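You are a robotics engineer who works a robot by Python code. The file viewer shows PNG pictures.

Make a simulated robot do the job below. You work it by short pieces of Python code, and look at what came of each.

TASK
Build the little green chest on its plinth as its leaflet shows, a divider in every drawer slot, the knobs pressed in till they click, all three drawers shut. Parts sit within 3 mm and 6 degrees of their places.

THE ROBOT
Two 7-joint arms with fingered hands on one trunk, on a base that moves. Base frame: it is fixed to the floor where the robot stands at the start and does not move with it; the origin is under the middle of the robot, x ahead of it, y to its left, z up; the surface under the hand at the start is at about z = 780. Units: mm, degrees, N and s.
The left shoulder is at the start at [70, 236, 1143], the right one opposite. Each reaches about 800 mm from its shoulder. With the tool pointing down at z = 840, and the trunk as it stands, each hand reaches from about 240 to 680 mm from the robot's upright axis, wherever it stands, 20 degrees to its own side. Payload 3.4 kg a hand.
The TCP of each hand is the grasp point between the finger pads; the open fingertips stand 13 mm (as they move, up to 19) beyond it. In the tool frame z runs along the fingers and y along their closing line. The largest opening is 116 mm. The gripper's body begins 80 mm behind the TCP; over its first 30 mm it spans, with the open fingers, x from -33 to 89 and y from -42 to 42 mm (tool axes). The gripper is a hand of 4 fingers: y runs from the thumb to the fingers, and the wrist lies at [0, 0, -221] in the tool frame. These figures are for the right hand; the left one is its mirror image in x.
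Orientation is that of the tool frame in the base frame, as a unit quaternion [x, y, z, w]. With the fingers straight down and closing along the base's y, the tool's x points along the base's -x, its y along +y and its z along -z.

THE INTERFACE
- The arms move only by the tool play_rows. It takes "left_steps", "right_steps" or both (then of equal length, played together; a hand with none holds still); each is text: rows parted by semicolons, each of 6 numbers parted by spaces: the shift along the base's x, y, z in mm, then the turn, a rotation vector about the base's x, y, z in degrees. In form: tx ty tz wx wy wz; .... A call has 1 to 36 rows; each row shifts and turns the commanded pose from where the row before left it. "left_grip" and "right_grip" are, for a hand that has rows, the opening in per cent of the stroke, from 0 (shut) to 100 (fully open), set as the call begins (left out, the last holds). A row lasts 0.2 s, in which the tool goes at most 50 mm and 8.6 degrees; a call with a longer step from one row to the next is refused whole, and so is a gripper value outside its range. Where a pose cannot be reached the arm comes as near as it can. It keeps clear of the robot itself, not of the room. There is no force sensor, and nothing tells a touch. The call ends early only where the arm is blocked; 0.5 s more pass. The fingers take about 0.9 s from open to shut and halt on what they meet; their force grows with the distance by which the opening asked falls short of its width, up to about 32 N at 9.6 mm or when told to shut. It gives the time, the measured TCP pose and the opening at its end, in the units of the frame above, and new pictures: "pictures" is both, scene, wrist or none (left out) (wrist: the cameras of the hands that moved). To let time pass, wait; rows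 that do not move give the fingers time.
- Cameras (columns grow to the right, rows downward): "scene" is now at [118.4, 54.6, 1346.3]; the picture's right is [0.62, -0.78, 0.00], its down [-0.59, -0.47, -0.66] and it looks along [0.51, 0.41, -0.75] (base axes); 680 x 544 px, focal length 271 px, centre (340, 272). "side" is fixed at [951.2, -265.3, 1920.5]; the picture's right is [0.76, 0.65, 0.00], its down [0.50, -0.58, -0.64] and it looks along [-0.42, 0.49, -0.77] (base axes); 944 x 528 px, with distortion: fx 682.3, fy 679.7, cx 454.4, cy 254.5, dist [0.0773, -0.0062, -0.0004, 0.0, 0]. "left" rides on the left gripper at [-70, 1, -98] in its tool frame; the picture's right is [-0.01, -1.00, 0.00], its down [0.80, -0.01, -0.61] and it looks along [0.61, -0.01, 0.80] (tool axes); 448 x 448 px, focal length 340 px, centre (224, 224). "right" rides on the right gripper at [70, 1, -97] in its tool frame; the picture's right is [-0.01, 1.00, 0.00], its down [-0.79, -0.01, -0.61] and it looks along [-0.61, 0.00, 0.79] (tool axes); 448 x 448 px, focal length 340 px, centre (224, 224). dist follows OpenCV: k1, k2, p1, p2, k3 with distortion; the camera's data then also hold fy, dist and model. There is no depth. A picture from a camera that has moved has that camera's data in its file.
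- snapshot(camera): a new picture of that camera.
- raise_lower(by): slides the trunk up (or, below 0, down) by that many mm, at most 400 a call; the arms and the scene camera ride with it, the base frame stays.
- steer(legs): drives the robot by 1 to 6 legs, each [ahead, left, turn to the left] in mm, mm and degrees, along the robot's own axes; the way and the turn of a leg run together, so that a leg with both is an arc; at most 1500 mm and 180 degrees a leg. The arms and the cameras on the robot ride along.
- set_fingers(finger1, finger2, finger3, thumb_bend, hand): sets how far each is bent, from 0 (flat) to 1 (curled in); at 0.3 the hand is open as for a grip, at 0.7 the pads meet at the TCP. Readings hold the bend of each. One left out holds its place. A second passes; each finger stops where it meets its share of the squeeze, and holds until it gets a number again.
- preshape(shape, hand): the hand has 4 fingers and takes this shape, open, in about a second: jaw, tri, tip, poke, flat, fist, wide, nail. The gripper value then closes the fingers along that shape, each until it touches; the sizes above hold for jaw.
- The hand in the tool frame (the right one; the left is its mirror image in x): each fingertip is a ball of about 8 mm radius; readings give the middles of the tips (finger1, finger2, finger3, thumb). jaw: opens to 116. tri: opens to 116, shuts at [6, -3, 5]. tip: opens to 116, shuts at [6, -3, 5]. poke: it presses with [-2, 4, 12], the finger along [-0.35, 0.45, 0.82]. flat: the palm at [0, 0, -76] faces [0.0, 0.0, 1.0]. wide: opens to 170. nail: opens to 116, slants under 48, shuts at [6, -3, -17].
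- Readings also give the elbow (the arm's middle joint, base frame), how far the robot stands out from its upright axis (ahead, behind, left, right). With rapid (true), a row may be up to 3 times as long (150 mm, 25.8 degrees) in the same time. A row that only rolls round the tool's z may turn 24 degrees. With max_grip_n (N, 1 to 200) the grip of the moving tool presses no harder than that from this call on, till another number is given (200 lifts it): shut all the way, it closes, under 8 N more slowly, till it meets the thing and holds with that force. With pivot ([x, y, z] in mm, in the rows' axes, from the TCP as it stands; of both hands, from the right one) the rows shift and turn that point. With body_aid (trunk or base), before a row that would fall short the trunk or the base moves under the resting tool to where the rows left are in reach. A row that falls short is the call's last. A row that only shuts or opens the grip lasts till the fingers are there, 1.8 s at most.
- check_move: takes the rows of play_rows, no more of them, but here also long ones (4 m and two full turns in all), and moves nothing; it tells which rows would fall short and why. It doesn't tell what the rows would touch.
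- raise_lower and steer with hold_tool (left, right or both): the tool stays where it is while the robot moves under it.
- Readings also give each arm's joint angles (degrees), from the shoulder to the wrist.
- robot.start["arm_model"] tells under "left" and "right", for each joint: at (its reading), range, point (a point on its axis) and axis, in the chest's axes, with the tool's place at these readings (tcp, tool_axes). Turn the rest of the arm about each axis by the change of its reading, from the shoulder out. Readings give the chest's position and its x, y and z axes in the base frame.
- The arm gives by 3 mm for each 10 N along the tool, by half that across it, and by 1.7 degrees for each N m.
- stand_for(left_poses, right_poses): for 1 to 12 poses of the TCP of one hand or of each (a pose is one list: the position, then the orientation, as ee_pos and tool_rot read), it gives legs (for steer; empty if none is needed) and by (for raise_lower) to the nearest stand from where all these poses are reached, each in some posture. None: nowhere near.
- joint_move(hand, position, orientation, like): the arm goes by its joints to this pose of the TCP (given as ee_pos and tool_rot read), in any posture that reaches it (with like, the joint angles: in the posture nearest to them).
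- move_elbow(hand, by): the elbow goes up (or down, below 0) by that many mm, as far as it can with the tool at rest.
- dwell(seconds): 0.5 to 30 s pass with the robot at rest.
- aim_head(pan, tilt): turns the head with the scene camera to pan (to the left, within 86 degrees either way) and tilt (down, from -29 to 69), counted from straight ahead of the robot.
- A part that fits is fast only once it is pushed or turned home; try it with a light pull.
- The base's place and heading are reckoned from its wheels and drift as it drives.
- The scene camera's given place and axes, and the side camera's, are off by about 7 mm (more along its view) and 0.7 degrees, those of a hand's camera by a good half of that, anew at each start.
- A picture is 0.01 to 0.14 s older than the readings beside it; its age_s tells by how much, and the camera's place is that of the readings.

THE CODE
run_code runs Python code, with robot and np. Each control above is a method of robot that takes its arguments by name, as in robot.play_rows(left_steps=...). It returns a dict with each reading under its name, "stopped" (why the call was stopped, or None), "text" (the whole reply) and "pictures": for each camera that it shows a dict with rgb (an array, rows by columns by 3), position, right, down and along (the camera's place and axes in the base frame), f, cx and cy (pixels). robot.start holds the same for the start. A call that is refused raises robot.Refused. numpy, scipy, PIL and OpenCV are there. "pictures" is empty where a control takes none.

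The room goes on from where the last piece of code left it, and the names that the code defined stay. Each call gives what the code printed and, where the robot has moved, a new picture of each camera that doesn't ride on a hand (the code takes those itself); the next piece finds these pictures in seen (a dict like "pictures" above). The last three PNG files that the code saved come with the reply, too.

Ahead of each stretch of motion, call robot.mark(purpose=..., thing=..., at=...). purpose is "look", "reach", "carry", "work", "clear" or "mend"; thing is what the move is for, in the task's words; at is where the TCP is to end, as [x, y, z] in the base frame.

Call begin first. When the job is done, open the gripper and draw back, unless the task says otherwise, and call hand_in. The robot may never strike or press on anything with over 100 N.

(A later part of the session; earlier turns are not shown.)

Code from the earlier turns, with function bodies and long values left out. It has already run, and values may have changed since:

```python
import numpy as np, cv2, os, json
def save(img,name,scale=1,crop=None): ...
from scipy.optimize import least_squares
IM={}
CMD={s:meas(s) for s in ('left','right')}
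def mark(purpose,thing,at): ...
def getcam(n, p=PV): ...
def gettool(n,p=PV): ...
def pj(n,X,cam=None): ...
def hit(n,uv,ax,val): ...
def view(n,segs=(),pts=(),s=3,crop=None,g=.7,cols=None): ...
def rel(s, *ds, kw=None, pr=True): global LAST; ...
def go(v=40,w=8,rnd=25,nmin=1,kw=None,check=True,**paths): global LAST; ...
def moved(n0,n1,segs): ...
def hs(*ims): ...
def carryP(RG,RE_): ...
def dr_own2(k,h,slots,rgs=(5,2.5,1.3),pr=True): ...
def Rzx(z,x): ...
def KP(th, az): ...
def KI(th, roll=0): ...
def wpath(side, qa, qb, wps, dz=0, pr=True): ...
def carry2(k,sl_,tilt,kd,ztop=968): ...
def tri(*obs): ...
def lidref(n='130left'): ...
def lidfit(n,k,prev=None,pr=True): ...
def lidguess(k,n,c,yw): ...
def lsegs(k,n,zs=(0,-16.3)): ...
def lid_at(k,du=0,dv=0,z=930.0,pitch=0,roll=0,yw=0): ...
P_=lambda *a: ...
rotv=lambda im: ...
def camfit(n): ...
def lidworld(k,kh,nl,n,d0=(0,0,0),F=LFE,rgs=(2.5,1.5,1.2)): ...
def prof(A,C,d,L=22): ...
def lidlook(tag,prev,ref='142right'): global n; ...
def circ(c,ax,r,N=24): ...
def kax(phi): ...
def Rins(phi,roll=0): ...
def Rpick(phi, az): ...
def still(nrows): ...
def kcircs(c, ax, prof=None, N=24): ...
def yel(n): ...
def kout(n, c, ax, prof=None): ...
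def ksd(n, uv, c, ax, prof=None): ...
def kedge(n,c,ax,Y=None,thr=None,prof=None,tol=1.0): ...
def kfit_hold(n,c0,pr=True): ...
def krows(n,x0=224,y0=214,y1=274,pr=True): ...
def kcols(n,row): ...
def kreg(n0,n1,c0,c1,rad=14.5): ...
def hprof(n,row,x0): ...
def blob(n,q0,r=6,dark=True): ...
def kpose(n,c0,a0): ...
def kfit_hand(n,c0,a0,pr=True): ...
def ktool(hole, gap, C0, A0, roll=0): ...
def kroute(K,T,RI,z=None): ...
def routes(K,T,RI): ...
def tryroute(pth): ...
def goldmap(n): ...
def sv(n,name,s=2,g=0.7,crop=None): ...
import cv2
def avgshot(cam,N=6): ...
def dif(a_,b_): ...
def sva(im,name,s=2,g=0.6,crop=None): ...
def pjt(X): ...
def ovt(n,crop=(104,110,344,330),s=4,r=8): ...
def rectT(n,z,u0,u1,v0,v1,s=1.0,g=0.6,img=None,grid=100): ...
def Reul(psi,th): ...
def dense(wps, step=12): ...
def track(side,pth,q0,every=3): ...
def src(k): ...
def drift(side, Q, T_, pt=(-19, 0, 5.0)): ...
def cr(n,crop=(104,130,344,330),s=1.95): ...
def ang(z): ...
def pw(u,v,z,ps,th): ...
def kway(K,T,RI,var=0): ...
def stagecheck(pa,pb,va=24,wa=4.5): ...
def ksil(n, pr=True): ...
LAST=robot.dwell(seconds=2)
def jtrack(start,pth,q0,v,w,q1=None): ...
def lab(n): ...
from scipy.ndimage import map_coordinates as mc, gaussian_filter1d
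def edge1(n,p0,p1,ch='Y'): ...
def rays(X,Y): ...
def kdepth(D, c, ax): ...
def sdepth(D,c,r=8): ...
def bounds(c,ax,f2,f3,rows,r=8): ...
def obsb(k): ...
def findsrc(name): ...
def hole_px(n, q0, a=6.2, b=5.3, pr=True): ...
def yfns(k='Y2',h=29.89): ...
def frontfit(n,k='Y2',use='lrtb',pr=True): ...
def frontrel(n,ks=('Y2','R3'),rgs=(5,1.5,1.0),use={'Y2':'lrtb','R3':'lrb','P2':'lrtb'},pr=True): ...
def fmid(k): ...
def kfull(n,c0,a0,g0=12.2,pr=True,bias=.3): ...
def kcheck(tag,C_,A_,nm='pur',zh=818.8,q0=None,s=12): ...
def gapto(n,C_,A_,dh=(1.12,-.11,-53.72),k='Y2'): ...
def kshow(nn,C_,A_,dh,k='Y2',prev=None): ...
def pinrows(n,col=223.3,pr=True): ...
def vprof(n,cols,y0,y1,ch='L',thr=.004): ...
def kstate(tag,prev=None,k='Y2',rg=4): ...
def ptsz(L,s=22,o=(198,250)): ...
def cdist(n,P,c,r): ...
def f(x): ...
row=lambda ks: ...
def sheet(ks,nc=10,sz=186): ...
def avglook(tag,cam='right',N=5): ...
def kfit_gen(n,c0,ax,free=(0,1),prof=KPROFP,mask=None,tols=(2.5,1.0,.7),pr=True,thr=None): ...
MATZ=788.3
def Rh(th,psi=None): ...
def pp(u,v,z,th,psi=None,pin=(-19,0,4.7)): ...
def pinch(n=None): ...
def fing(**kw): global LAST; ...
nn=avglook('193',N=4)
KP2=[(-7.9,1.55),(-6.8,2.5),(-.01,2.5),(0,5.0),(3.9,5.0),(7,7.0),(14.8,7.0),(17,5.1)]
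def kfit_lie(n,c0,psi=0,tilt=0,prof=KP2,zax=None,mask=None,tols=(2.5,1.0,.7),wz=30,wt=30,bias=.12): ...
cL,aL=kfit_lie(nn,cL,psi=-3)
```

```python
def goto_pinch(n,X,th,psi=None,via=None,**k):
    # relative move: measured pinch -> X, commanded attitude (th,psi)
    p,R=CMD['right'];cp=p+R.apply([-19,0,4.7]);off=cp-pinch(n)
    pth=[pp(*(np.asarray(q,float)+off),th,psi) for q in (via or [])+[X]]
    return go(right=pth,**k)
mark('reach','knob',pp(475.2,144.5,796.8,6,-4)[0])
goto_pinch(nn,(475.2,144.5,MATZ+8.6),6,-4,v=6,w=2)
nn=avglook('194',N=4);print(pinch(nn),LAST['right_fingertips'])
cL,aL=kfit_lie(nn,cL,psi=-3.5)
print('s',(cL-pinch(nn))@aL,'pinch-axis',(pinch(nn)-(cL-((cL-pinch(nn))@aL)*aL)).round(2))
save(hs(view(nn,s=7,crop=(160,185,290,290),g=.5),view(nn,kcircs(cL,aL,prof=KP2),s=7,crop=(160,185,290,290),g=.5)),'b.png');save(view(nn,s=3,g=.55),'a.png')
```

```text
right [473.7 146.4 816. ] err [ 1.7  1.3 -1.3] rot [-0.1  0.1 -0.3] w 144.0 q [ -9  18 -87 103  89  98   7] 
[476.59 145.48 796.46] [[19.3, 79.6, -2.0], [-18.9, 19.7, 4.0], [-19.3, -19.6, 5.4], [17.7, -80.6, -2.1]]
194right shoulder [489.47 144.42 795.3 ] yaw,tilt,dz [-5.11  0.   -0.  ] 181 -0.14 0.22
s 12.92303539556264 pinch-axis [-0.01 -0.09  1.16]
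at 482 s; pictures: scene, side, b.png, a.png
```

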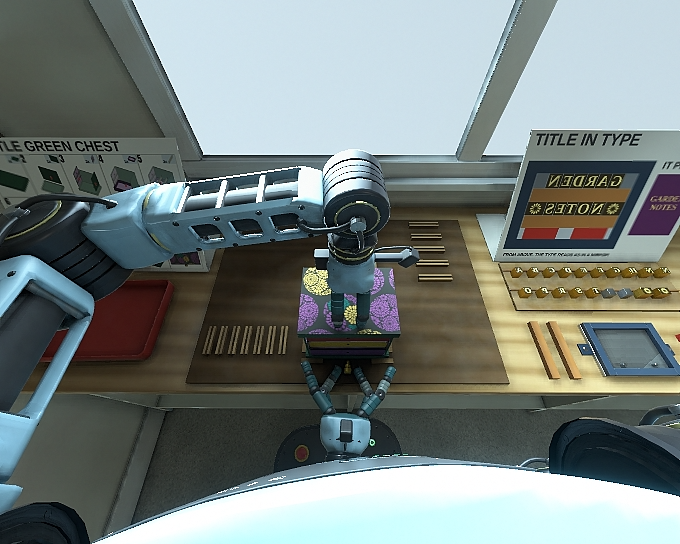

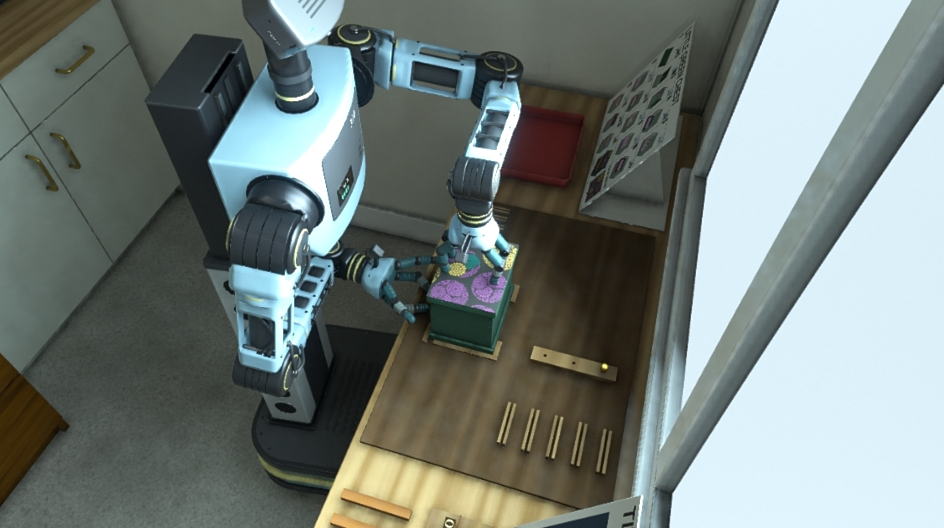

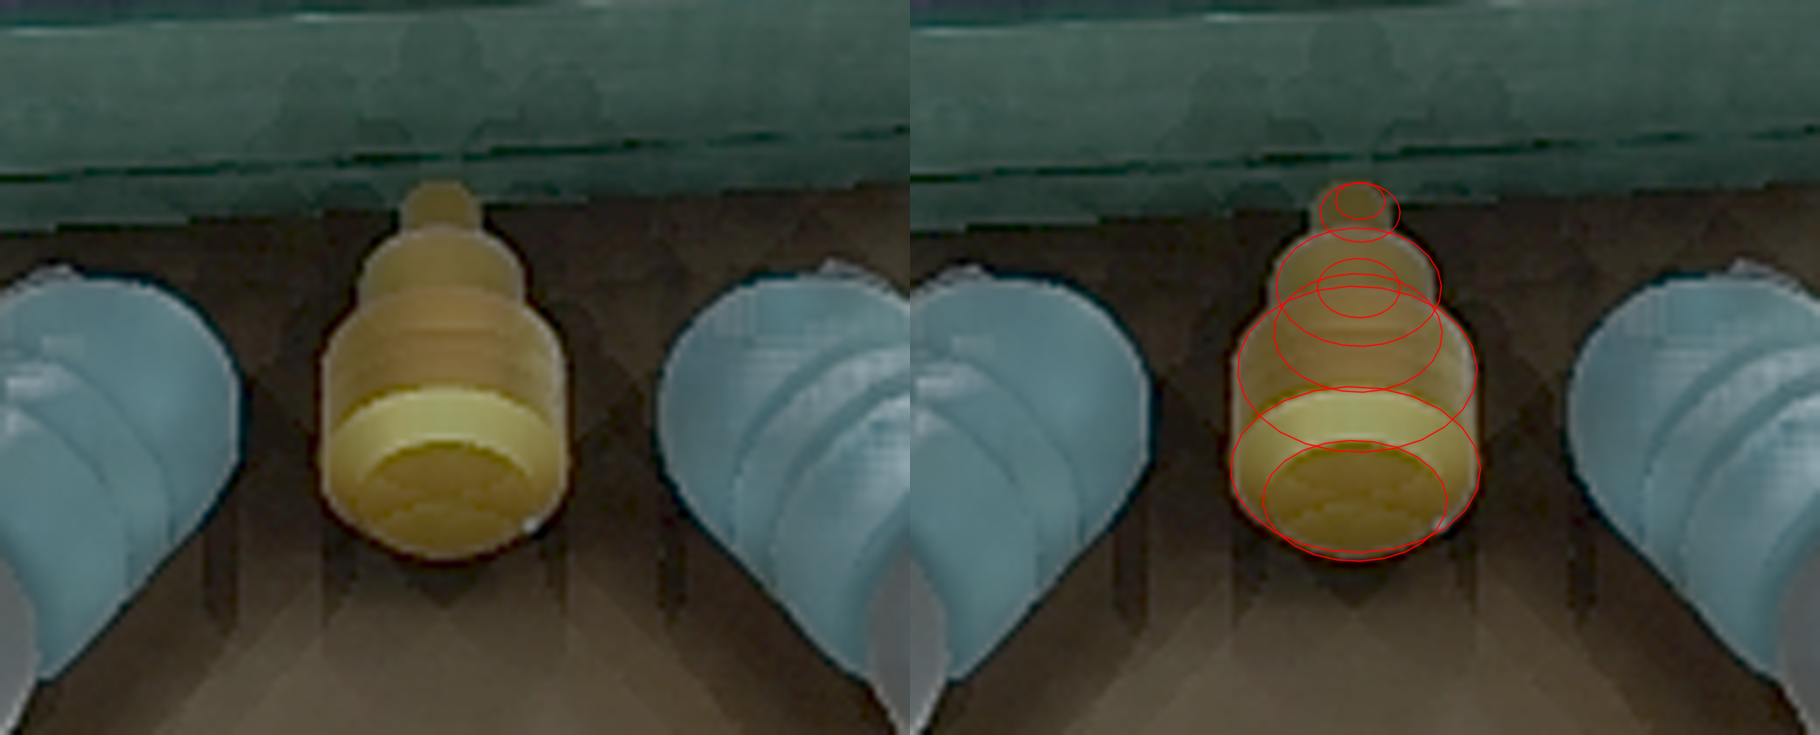

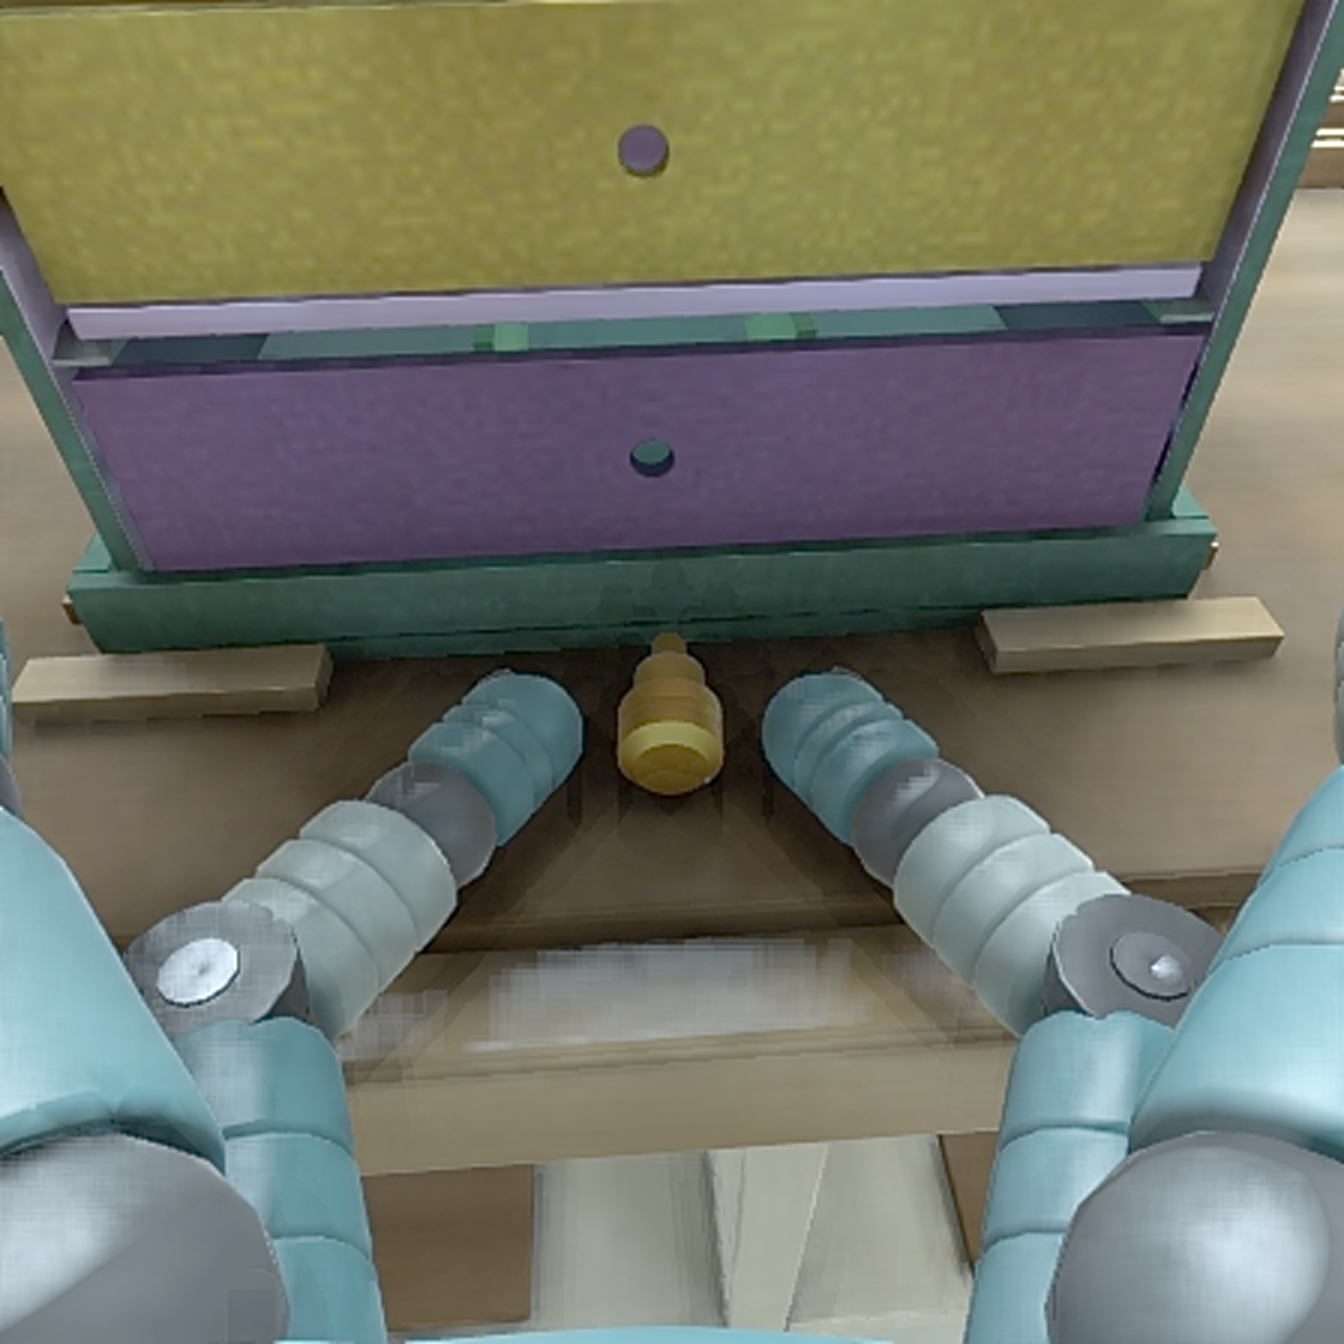

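```python
rel('right',(-1.1,.25,-.2))
fing(finger2=.74,finger3=.74)
nn=avglook('195',N=1);nn=avglook('195',N=4);print(pinch(nn))
def bgshift(n1,n2,box=(130,135,310,180)):
    x0,y0,x1,y1=box;A_=[cv2.GaussianBlur(np.log(IM[n]['rgb'].astype(np.float32).sum(2)+20),(0,0),.8) for n in (n1,n2)]
    W_=np.eye(2,3,dtype=np.float32);W_[:,2]=[x0,y0]
    res=cv2.matchTemplate(A_[1],A_[0][y0:y1,x0:x1],cv2.TM_CCOEFF_NORMED);sub=res[max(y0-25,0):y0+25,max(x0-25,0):x0+25];j,i=np.unravel_index(sub.argmax(),sub.shape);W_[:,2]=[max(x0-25,0)+i,max(y0-25,0)+j]
    cc,W_=cv2.findTransformECC(A_[0][y0:y1,x0:x1],A_[1],W_,cv2.MOTION_TRANSLATION,(3,100,1e-6),None,1)
    return (W_[:,2]-[x0,y0]).round(2),round(cc,3)
print('hole',bgshift('194right',nn,(204,140,230,165)),'yel hole',bgshift('194right',nn,(200,36,230,66)),'knob end',bgshift('194right',nn,(212,244,235,268)))
save(hs(view('194right',s=7,crop=(160,185,290,290),g=.5),view(nn,s=7,crop=(160,185,290,290),g=.5)),'b.png')
```

```text
right [470.8 146.8 816.5] err [-0.   1.5 -0.6] rot [-0.1  0.  -0.2] w 144.0 q [ -9  18 -87 103  89  98   7] 
144.0 [0.15, 0.66, 0.67, 0.15] [[19.3, 79.6, -2.0], [-19.5, 14.1, 3.8], [-19.1, -11.3, 3.1], [17.7, -80.6, -2.1]] None
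[473.29 145.31 797.14]
hole (array([-0.35, -2.28]), 0.981) yel hole (array([-0.72, -1.83]), 0.983) knob end (array([ 2.11, -3.04]), 0.979)
at 487 s; pictures: scene, side, b.png
```

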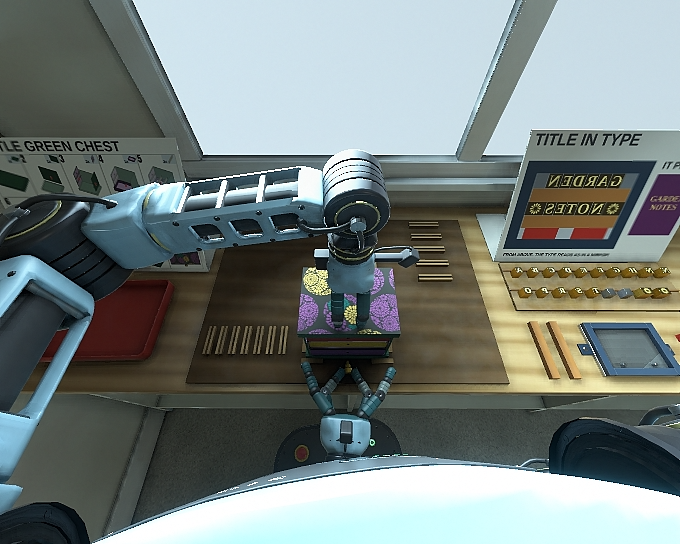

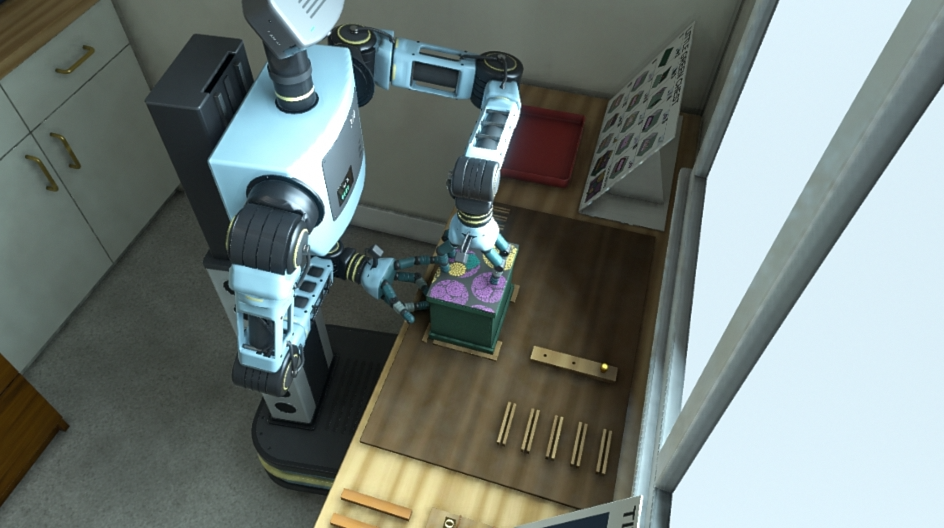

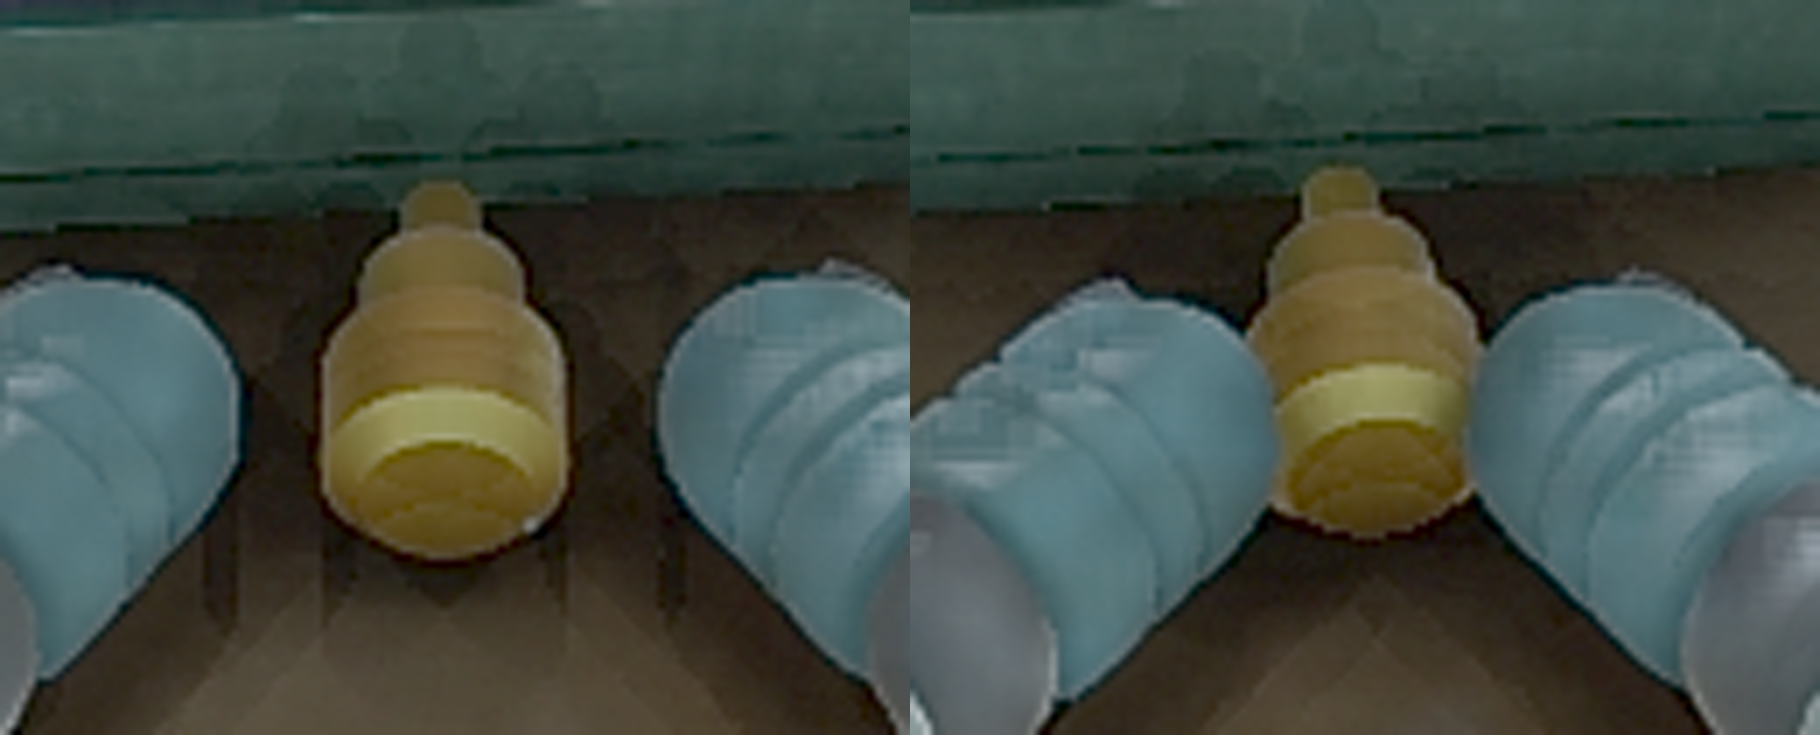

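```python
rel('right',(0,0,-.8),(0,0,-.9))
nn=avglook('196',N=4);print(pinch(nn),LAST['right_fingertips'])
print('hole',bgshift('195right',nn,(204,138,230,163)),'yel hole',bgshift('195right',nn,(200,34,230,64)),'knob end',bgshift('195right',nn,(216,242,236,265)),'pin',bgshift('195right',nn,(210,206,234,224)))
print('tipL',bgshift('195right',nn,(170,222,208,250)),'tipR',bgshift('195right',nn,(244,220,285,250)))
save(hs(view('195right',s=7,crop=(160,185,290,290),g=.5),view(nn,s=7,crop=(160,185,290,290),g=.5)),'b.png')
```

```text
right [471.7 145.6 815.9] err [0.9 0.3 0.5] rot [-0.1  0.  -0.2] w 144.0 q [ -9  18 -87 102  89  98   7] 
[474.25 145.44 795.75] [[19.3, 79.6, -2.0], [-19.5, 14.1, 3.8], [-19.1, -11.3, 3.1], [17.7, -80.6, -2.1]]
hole (array([ 1.37, -2.19]), 0.988) yel hole (array([ 2.18, -3.06]), 0.972) knob end (array([ 0.74, -1.94]), 0.996) pin (array([-0.98, -2.08]), 0.987)
tipL (array([0.27, 0.19]), 0.994) tipR (array([ 0.33, -0.3 ]), 0.997)
at 490 s; pictures: scene, side, b.png
```

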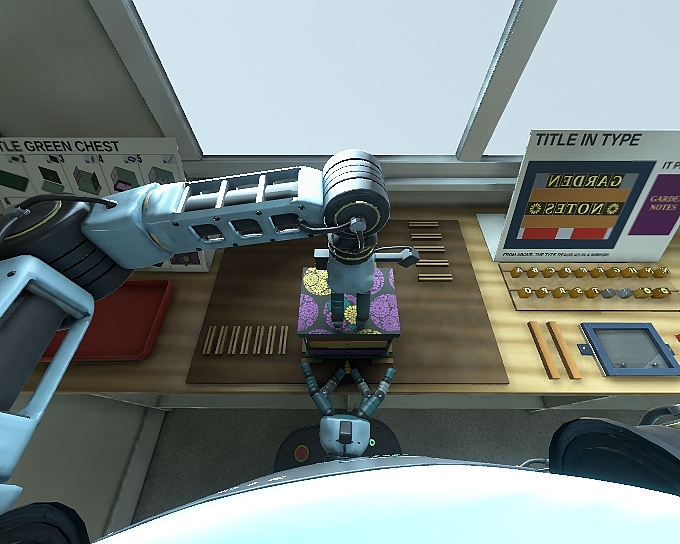

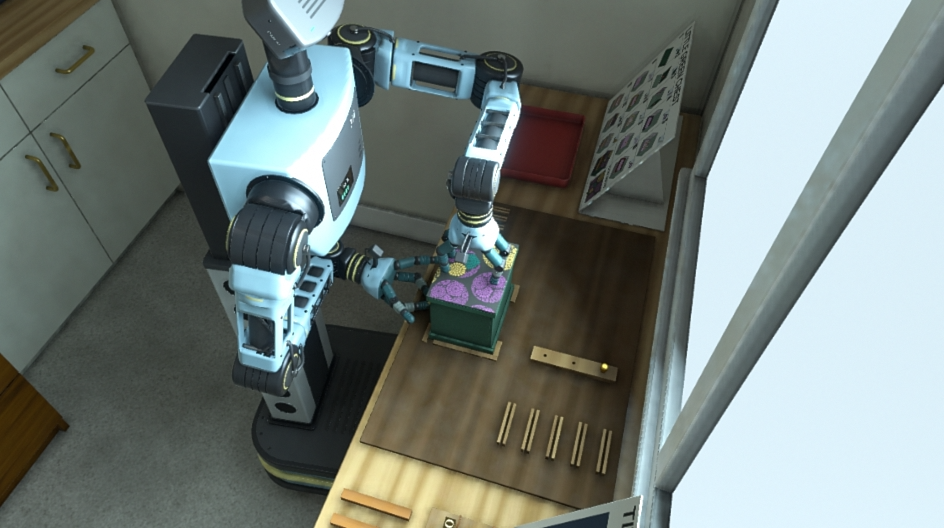

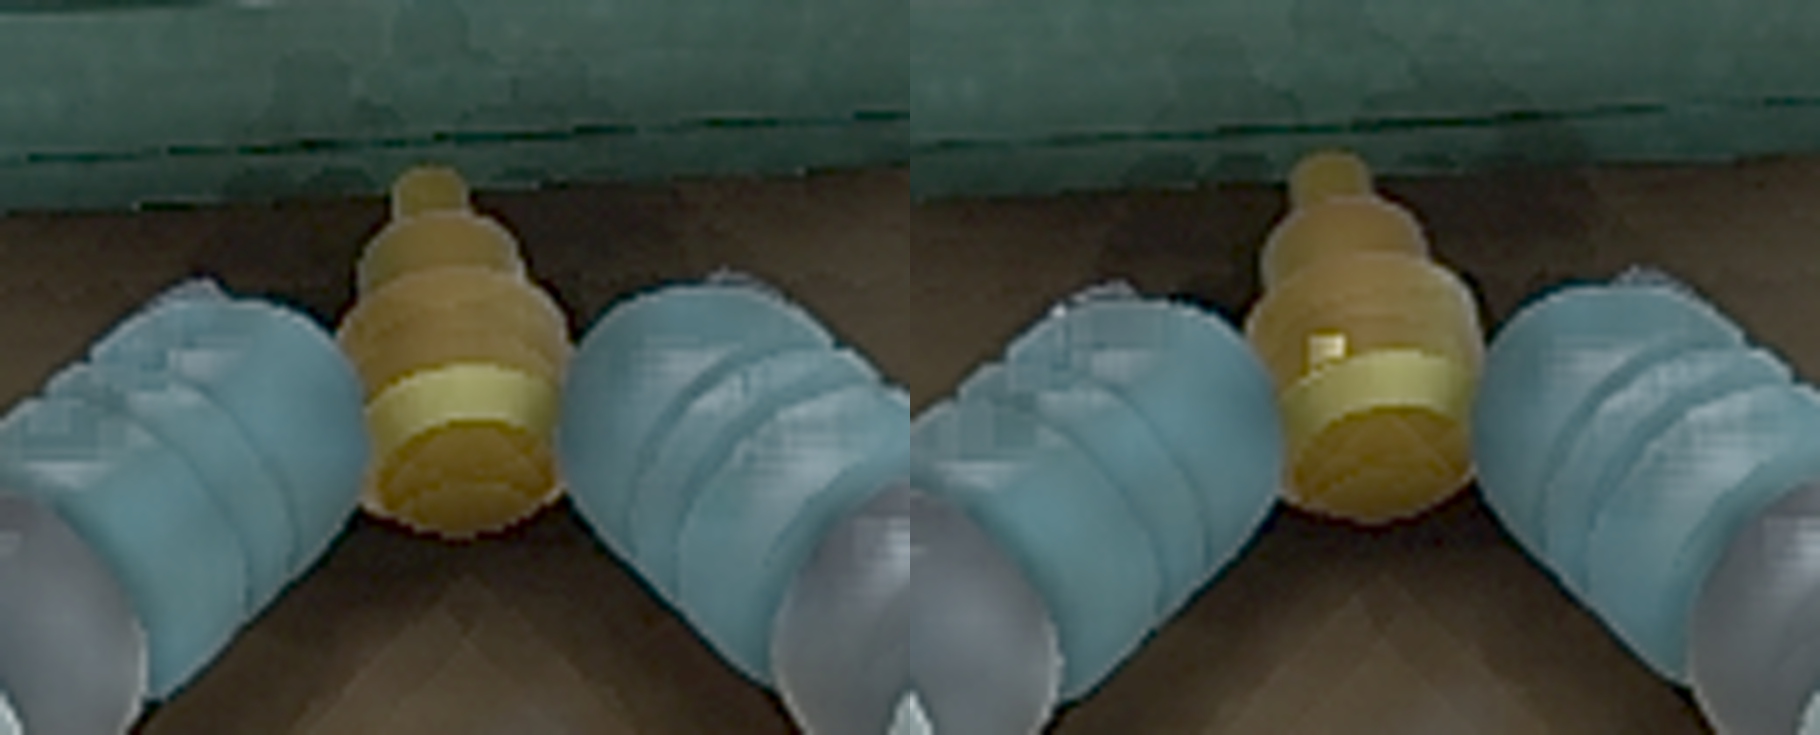

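```python
def lumimg(n): return np.log(IM[n]['rgb'].astype(np.float32)@np.array([.299,.587,.114],np.float32)+8)
def ringpts(c,ax,s,r,angs,up):
    e1=up-(up@ax)*ax;e1/=np.linalg.norm(e1);e2=np.cross(e1,ax)   # e2: to the left
    t=np.radians(angs)[:,None];return c-s*ax+r*(np.cos(t)*e1+np.sin(t)*e2)
# edges of the knob that the hand camera sees: (s, r, angles from the top, sign of the step outward)
KE=[(-6.8,2.5,np.array([-80,-60,60,80.]),0),(-7.9,1.55,np.array([-20,0,20.]),0),(0,5,np.array([-75,-60,-45,45,60,75.]),0),(7,7,np.array([-75,-62,-50,50,62,75.]),0),
    (14.8,7,np.arange(-40,41,10.),1),(17,5.1,np.arange(-60,61,12.),-1),(17,5.1,np.array([160,170,180,190,200.]),0)]
def kfit_lum(n,c,ax,rngs=(2.0,1.2,.8),wdepth=1.0,wtilt=.02,KE=KE,pr=True,ret=False):
    L=gaussian_filter(lumimg(n),.5);o=getcam(n)[0];up=gettool(n)[1][:,0];c0=np.array(c,float);a0=np.array(ax,float);ray=(c0-10*a0-o)/np.linalg.norm(c0-10*a0-o)
    e1=up-(up@a0)*a0;e1/=np.linalg.norm(e1);e2=np.cross(e1,a0);x=np.zeros(5)
    def un(x):
        a_=a0+np.radians(x[3])*e1+np.radians(x[4])*e2;a_/=np.linalg.norm(a_);return c0-12*a0+x[:3]+12*a_,a_
    def proj(x,da=0): c_,a_=un(x);return np.vstack([pj(n,ringpts(c_,a_,s,r,an+da,up)) for s,r,an,sg in KE])
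    sg=np.concatenate([np.full(len(e[2]),e[3]) for e in KE])
    for rg in rngs:
        q=proj(x);t=proj(x,1)-proj(x,-1);t/=np.linalg.norm(t,axis=1)[:,None];nr=np.c_[-t[:,1],t[:,0]];nr*=np.where(nr[:,1]<0,-1,1)[:,None]
        ts=np.arange(-rg-.5,rg+.51,.1);V=np.array([mc(L,[q[i,1]+ts*nr[i,1],q[i,0]+ts*nr[i,0]],order=3) for i in range(len(q))]);G=np.gradient(V,axis=1)[:,5:-5];G=np.where(sg[:,None]==0,np.abs(G),G*sg[:,None])
        k=G.argmax(1);gm=G.max(1);ok=(k>0)&(k<G.shape[1]-1)&(gm>.006);tg=q+nr*ts[5:-5][k][:,None]
        s_=least_squares(lambda x:np.r_[(((proj(x)-tg)*nr).sum(1))[ok]/.3,(x[:3]@ray)*wdepth,x[3]*wtilt],x,loss='soft_l1');x=s_.x
    c_,a_=un(x);p,R=gettool(n)
    if pr: print(n,'n',ok.sum(),'/',len(ok),'rms px',(np.sqrt(np.mean(s_.fun[:-2]**2))*.3).round(2),'| tool: head(s=14)',(R.T@(c_-14*a_-p)).round(2),'axis x,y deg',np.degrees(R.T@a_)[:2].round(1),'| world yaw',np.degrees(np.arctan2(a_[1],a_[0])).round(1),'up',np.degrees(np.arcsin(a_[2])).round(1),'tip',(c_+7.9*a_).round(2))
    return (c_,a_,tg[ok]) if ret else (c_,a_)
from scipy.ndimage import gaussian_filter
def kview(n,c,a,pts=None,s=9,crop=(175,190,275,280),extra=[]):
    im=view(n,kcircs(c,a,prof=KP2)+extra,s=s,crop=crop,g=.5)
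    if pts is not None:
        for q in pts: cv2.circle(im,tuple(np.round((q-crop[:2]+.5)*s-.5).astype(int).tolist()),2,(0,255,0),-1)
    return hs(view(n,s=s,crop=crop,g=.5),im)
c_,a_,pt=kfit_lum('194right',cL,Reul(-4,0).apply([0,0,1]),ret=True);v1=kview('194right',c_,a_,pt)
p,R=gettool('194right');C0=R.T@(c_-14*a_-p);p,R=gettool(nn);a1=Reul(2,0).apply([0,0,1]);c1=p+R@(C0+[1.2,.9,1.3])+14*a1
c_,a_,pt=kfit_lum(nn,c1,a1,rngs=(3,2,1.2,.8),ret=True);save(np.vstack([v1,kview(nn,c_,a_,pt)]),'b.png')
```

```text
194right n 44 / 44 rms px 0.21 | tool: head(s=14) [-20.51  -0.17   4.04] axis x,y deg [ 6.6 -0.5] | world yaw -3.8 up 0.8 tip [497.64 144.25 795.32]
196right n 44 / 44 rms px 0.24 | tool: head(s=14) [-19.67   1.11   6.07] axis x,y deg [ 7.1 -8. ] | world yaw 3.7 up 1.1 tip [497.3  145.63 795.36]
at 490 s; pictures: b.png
```

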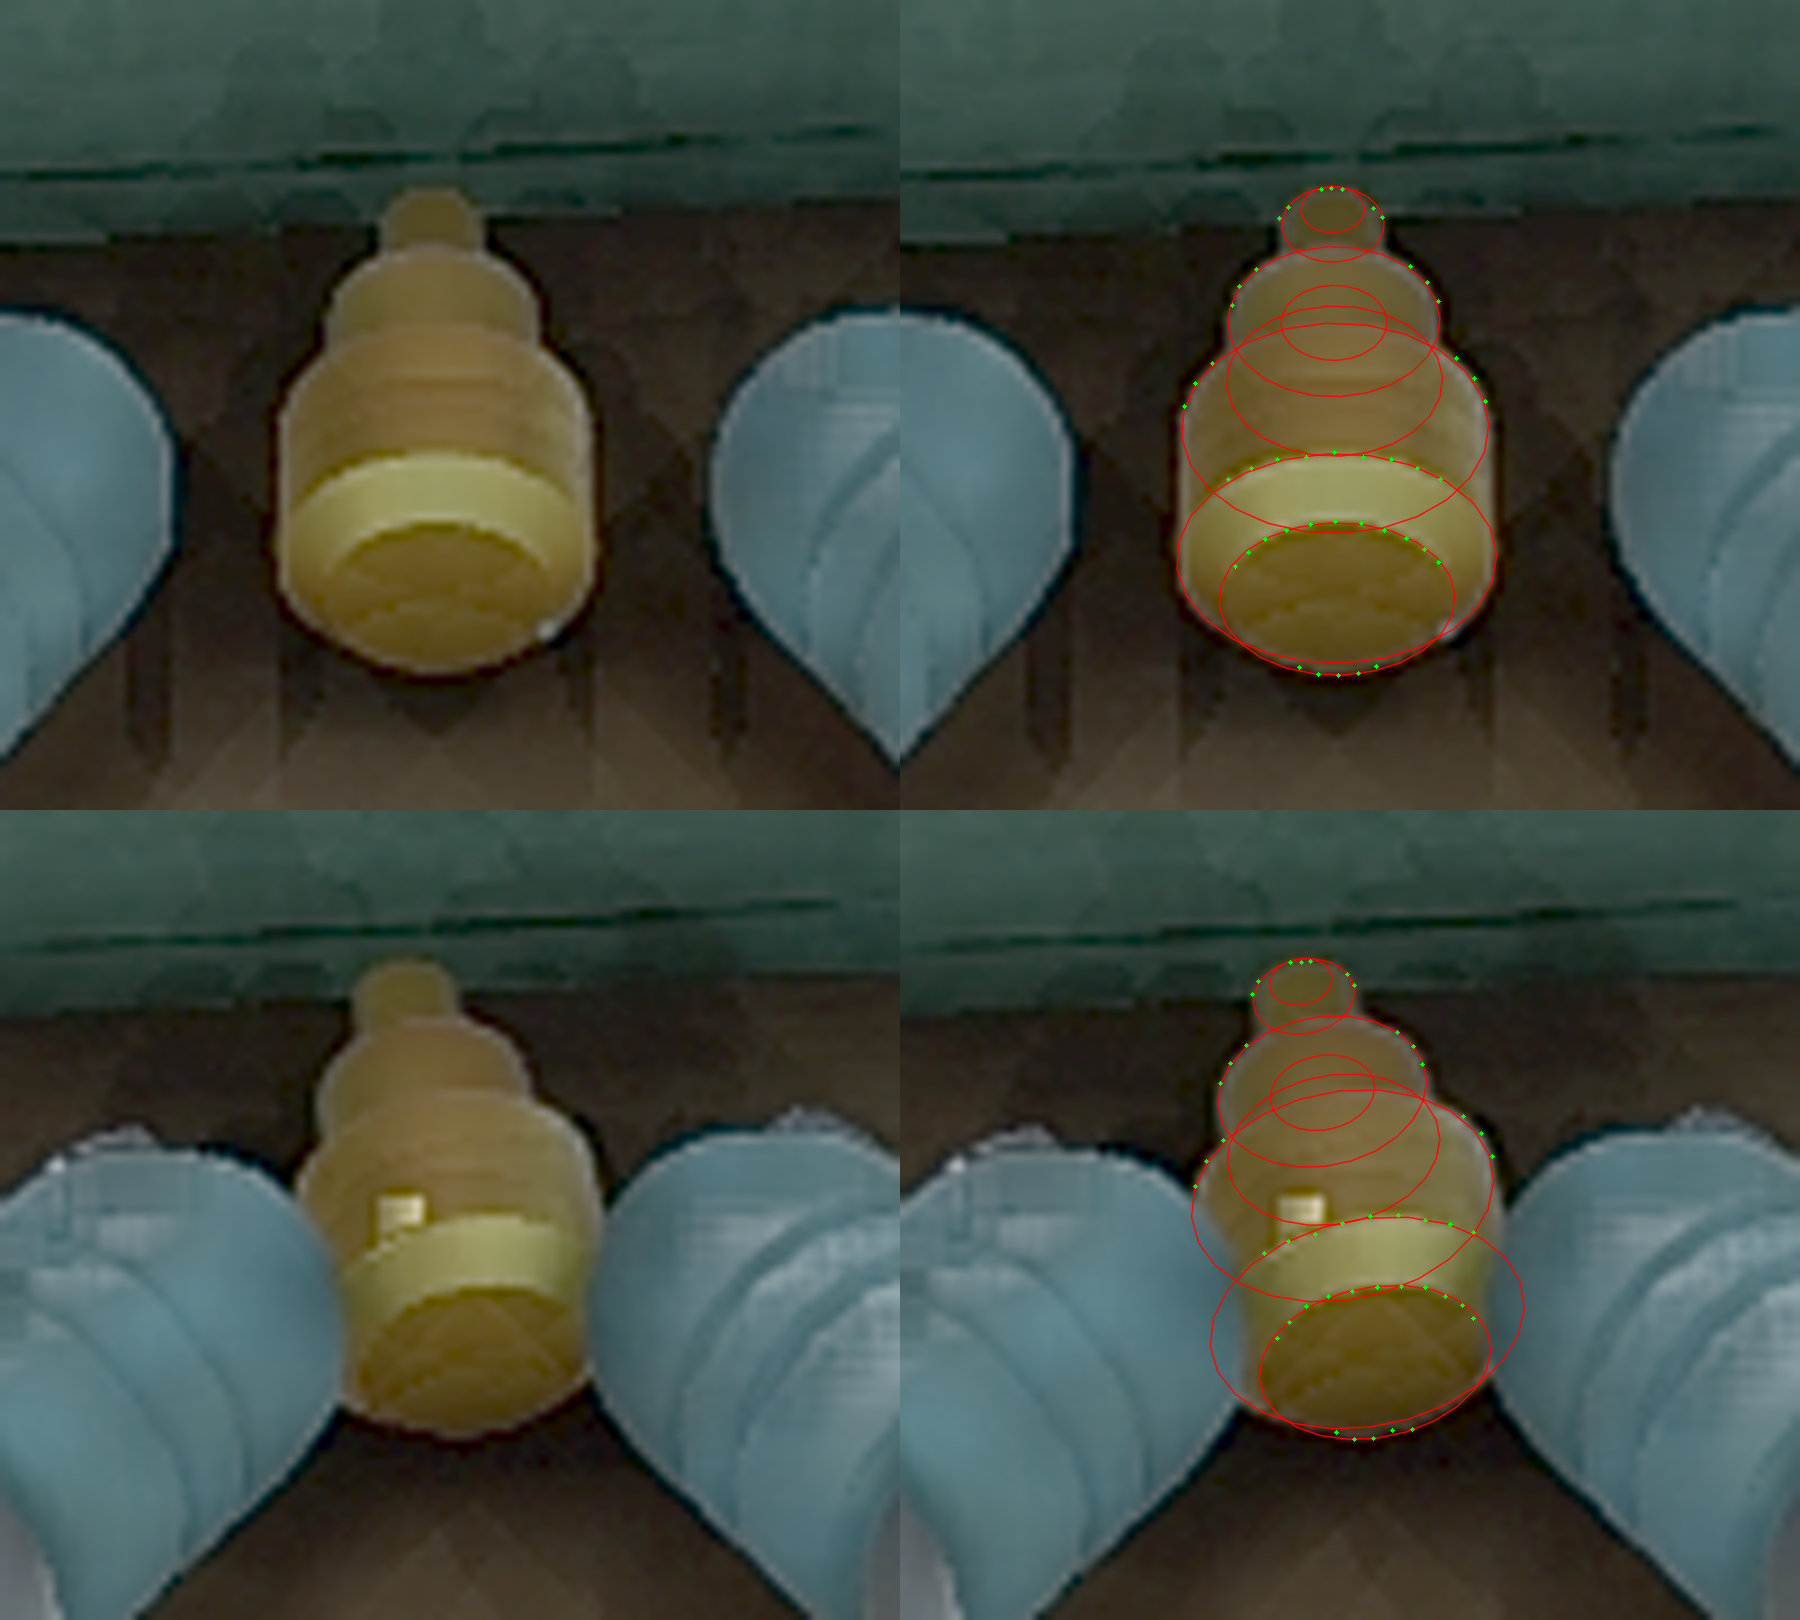

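```python
mark('mend','knob',CMD['right'][0]+[2,0,1])
fing(finger2=.635,finger3=.635)
nn=avglook('197',N=1);nn=avglook('197',N=4);print(pinch(nn))
print('hole',bgshift('196right',nn,(205,136,231,161)),'yel hole',bgshift('196right',nn,(202,31,232,61)))
def tipfit(n,side,c0,r=8.0,pr=True):
    # centre of a fingertip ball in the tool frame (x fixed) from its outline on the inner/front side
    L=gaussian_filter(lumimg(n),.5);p,R=gettool(n);o,Rc=getcam(n);x=np.array(c0[1:],float)
    angs=np.radians(np.arange(0,75,8.)) 
    for rg in (3,1.5,1):
        def outl(x):
            C=p+R@[c0[0],x[0],x[1]];d=C-o;D=np.linalg.norm(d);d/=D;ex=np.cross(Rc[:,1],d);ex/=np.linalg.norm(ex);ey=np.cross(d,ex)
            return pj(n,C+r/np.sqrt(1-(r/D)**2)*(np.cos(angs)[:,None]*ex*(-side)-np.sin(angs)[:,None]*ey)),pj(n,C)
        q,qc=outl(x);nr=q-qc;nr/=np.linalg.norm(nr,axis=1)[:,None];ts=np.arange(-rg-.5,rg+.51,.1)
        V=np.array([mc(L,[q[i,1]+ts*nr[i,1],q[i,0]+ts*nr[i,0]],order=3) for i in range(len(q))]);G=np.abs(np.gradient(V,axis=1))[:,5:-5];k=G.argmax(1);tg=q+nr*ts[5:-5][k][:,None]
        s_=least_squares(lambda x:((outl(x)[0]-tg)*nr).sum(1)/.3,x,loss='soft_l1');x=s_.x
    if pr: print(n,'tip',side,x.round(2),'rms',(np.std(s_.fun)*.3).round(2))
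    return np.r_[c0[0],x]
for k,yy in (('194right',(19.7,-19.6)),('185right',(12.4,-13.5)),('196right',(14,-11.5)),(nn,(17.5,-17.5))):
    tipfit(k,1,(-19,yy[0],4.5));tipfit(k,-1,(-19,yy[1],4.5))
c7,a7,pt=kfit_lum(nn,c_,a_,rngs=(3,2,1.2,.8),ret=True);save(kview(nn,c7,a7,pt),'b.png')
```

```text
144.0 [0.15, 0.64, 0.64, 0.15] [[19.3, 79.6, -2.0], [-18.5, 17.2, 4.2], [-19.1, -16.9, 3.4], [17.7, -80.6, -2.1]] None
[473.72 145.27 794.26]
hole (array([ 0.27, -1.93]), 0.986) yel hole (array([-0.01, -2.08]), 0.988)
194right tip 1 [19.97  5.96] rms 0.1
194right tip -1 [-19.78   6.3 ] rms 0.18
185right tip 1 [12.25  5.66] rms 0.4
185right tip -1 [-14.28   6.18] rms 0.48
196right tip 1 [14.26  5.49] rms 0.46
196right tip -1 [-12.06   4.45] rms 0.36
197right tip 1 [17.96  5.03] rms 0.12
197right tip -1 [-17.02   3.92] rms 0.1
197right n 44 / 44 rms px 0.2 | tool: head(s=14) [-19.12   0.92   6.53] axis x,y deg [ 6.9 -6.3] | world yaw 2.0 up 0.8 tip [497.34 144.98 794.27]
at 492 s; pictures: scene, side, b.png
```

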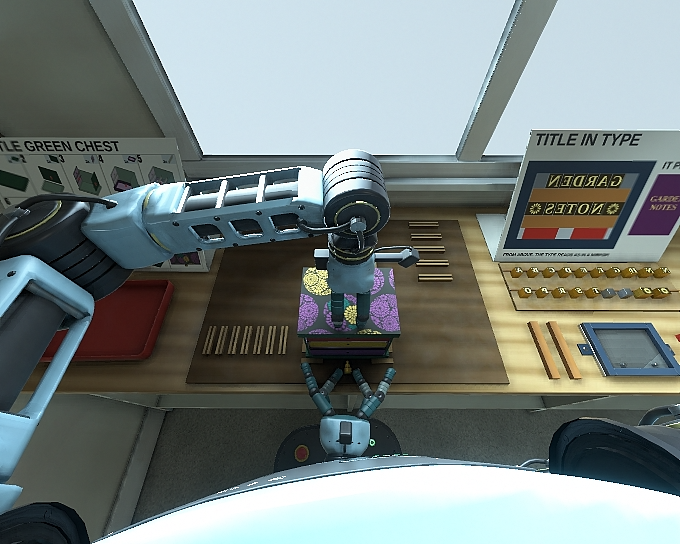

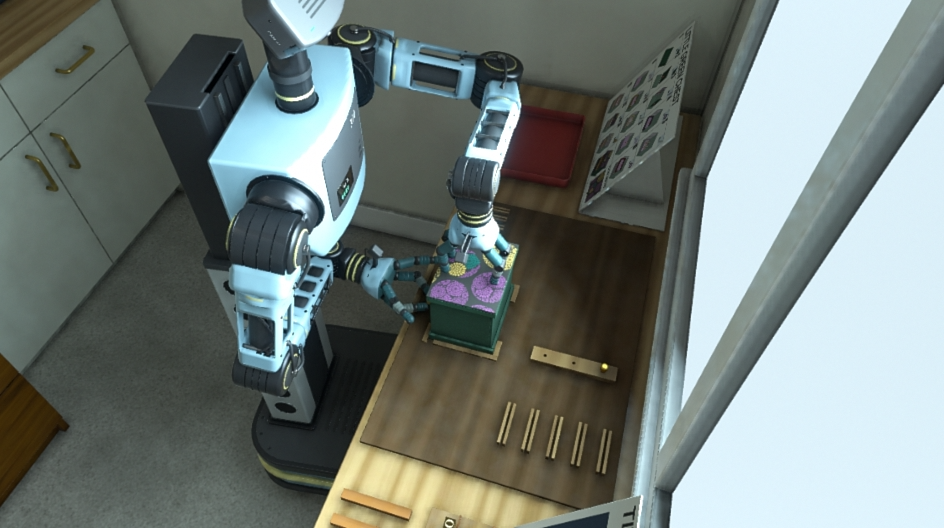

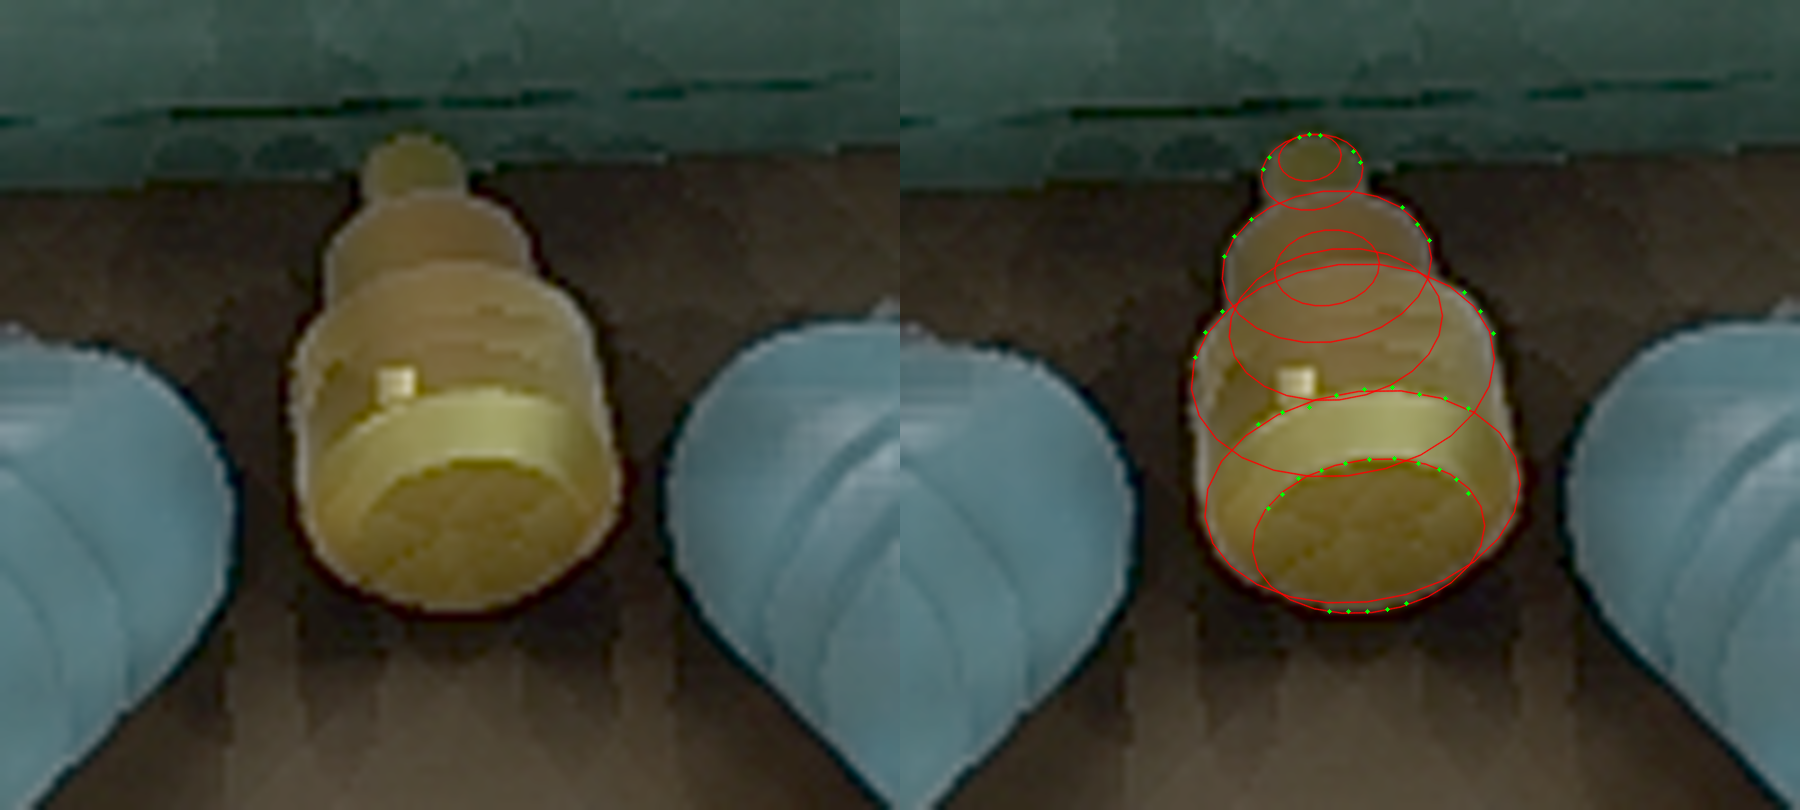

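```python
X=pinch(nn)+[2.6,-.95,-.3];goto_pinch(nn,X,6,2.2,via=[pinch(nn)+[1,-.5,1.6],X+[0,0,1.6]],v=2.5,w=2,rnd=1)
nn=avglook('198',N=4);print(pinch(nn))
c8,a8,pt=kfit_lum(nn,c7,a7,rngs=(3,2,1.2,.8),ret=True);tipfit(nn,1,(-19,18,5));tipfit(nn,-1,(-19,-17,4.5))
rel('right',(0,0,-.7),(0,0,-.7))
nn=avglook('199',N=4);print(pinch(nn))
hq=lambda n,X:tuple(np.round(np.r_[pj(n,X)-13,pj(n,X)+13]).astype(int))
print('hole',bgshift('198right',nn,hq('198right',[505.5,144,819.3])),'yel hole',bgshift('198right',nn,hq('198right',[510.9,144,857.6])))
c9,a9,pt=kfit_lum(nn,c8,a8,rngs=(3,2,1.2,.8),ret=True);tipfit(nn,1,(-19,18,5));tipfit(nn,-1,(-19,-17,4.5))
save(kview(nn,c9,a9,pt),'b.png')
```

```text
right [473.2 144.7 815.5] err [-0.3  0.6  0.4] rot [-0.1  0.  -0.2] w 144.0 q [ -8  24 -88 106  90  93   8] 
[476.14 144.51 796.2 ]
198right n 44 / 44 rms px 0.22 | tool: head(s=14) [-20.46  -0.1    3.93] axis x,y deg [ 6.8 -0.1] | world yaw 1.9 up 0.9 tip [497.11 145.29 795.17]
198right tip 1 [18.31  5.24] rms 0.12
198right tip -1 [-17.65   5.53] rms 0.1
right [473.3 144.6 814.7] err [-0.2  0.6  1. ] rot [-0.1  0.  -0.2] w 144.0 q [ -8  24 -88 106  90  93   8] 
[475.58 144.7  795.47]
hole (array([-0.66, -2.68]), 0.991) yel hole (array([-0.31, -3.46]), 0.967)
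199right n 44 / 44 rms px 0.17 | tool: head(s=14) [-19.37  -0.28   4.42] axis x,y deg [7.1 0.2] | world yaw 1.8 up 1.2 tip [497.14 145.64 795.6 ]
199right tip 1 [18.3   6.22] rms 0.09
199right tip -1 [-18.55   6.17] rms 0.14
at 501 s; pictures: scene, side, b.png
```

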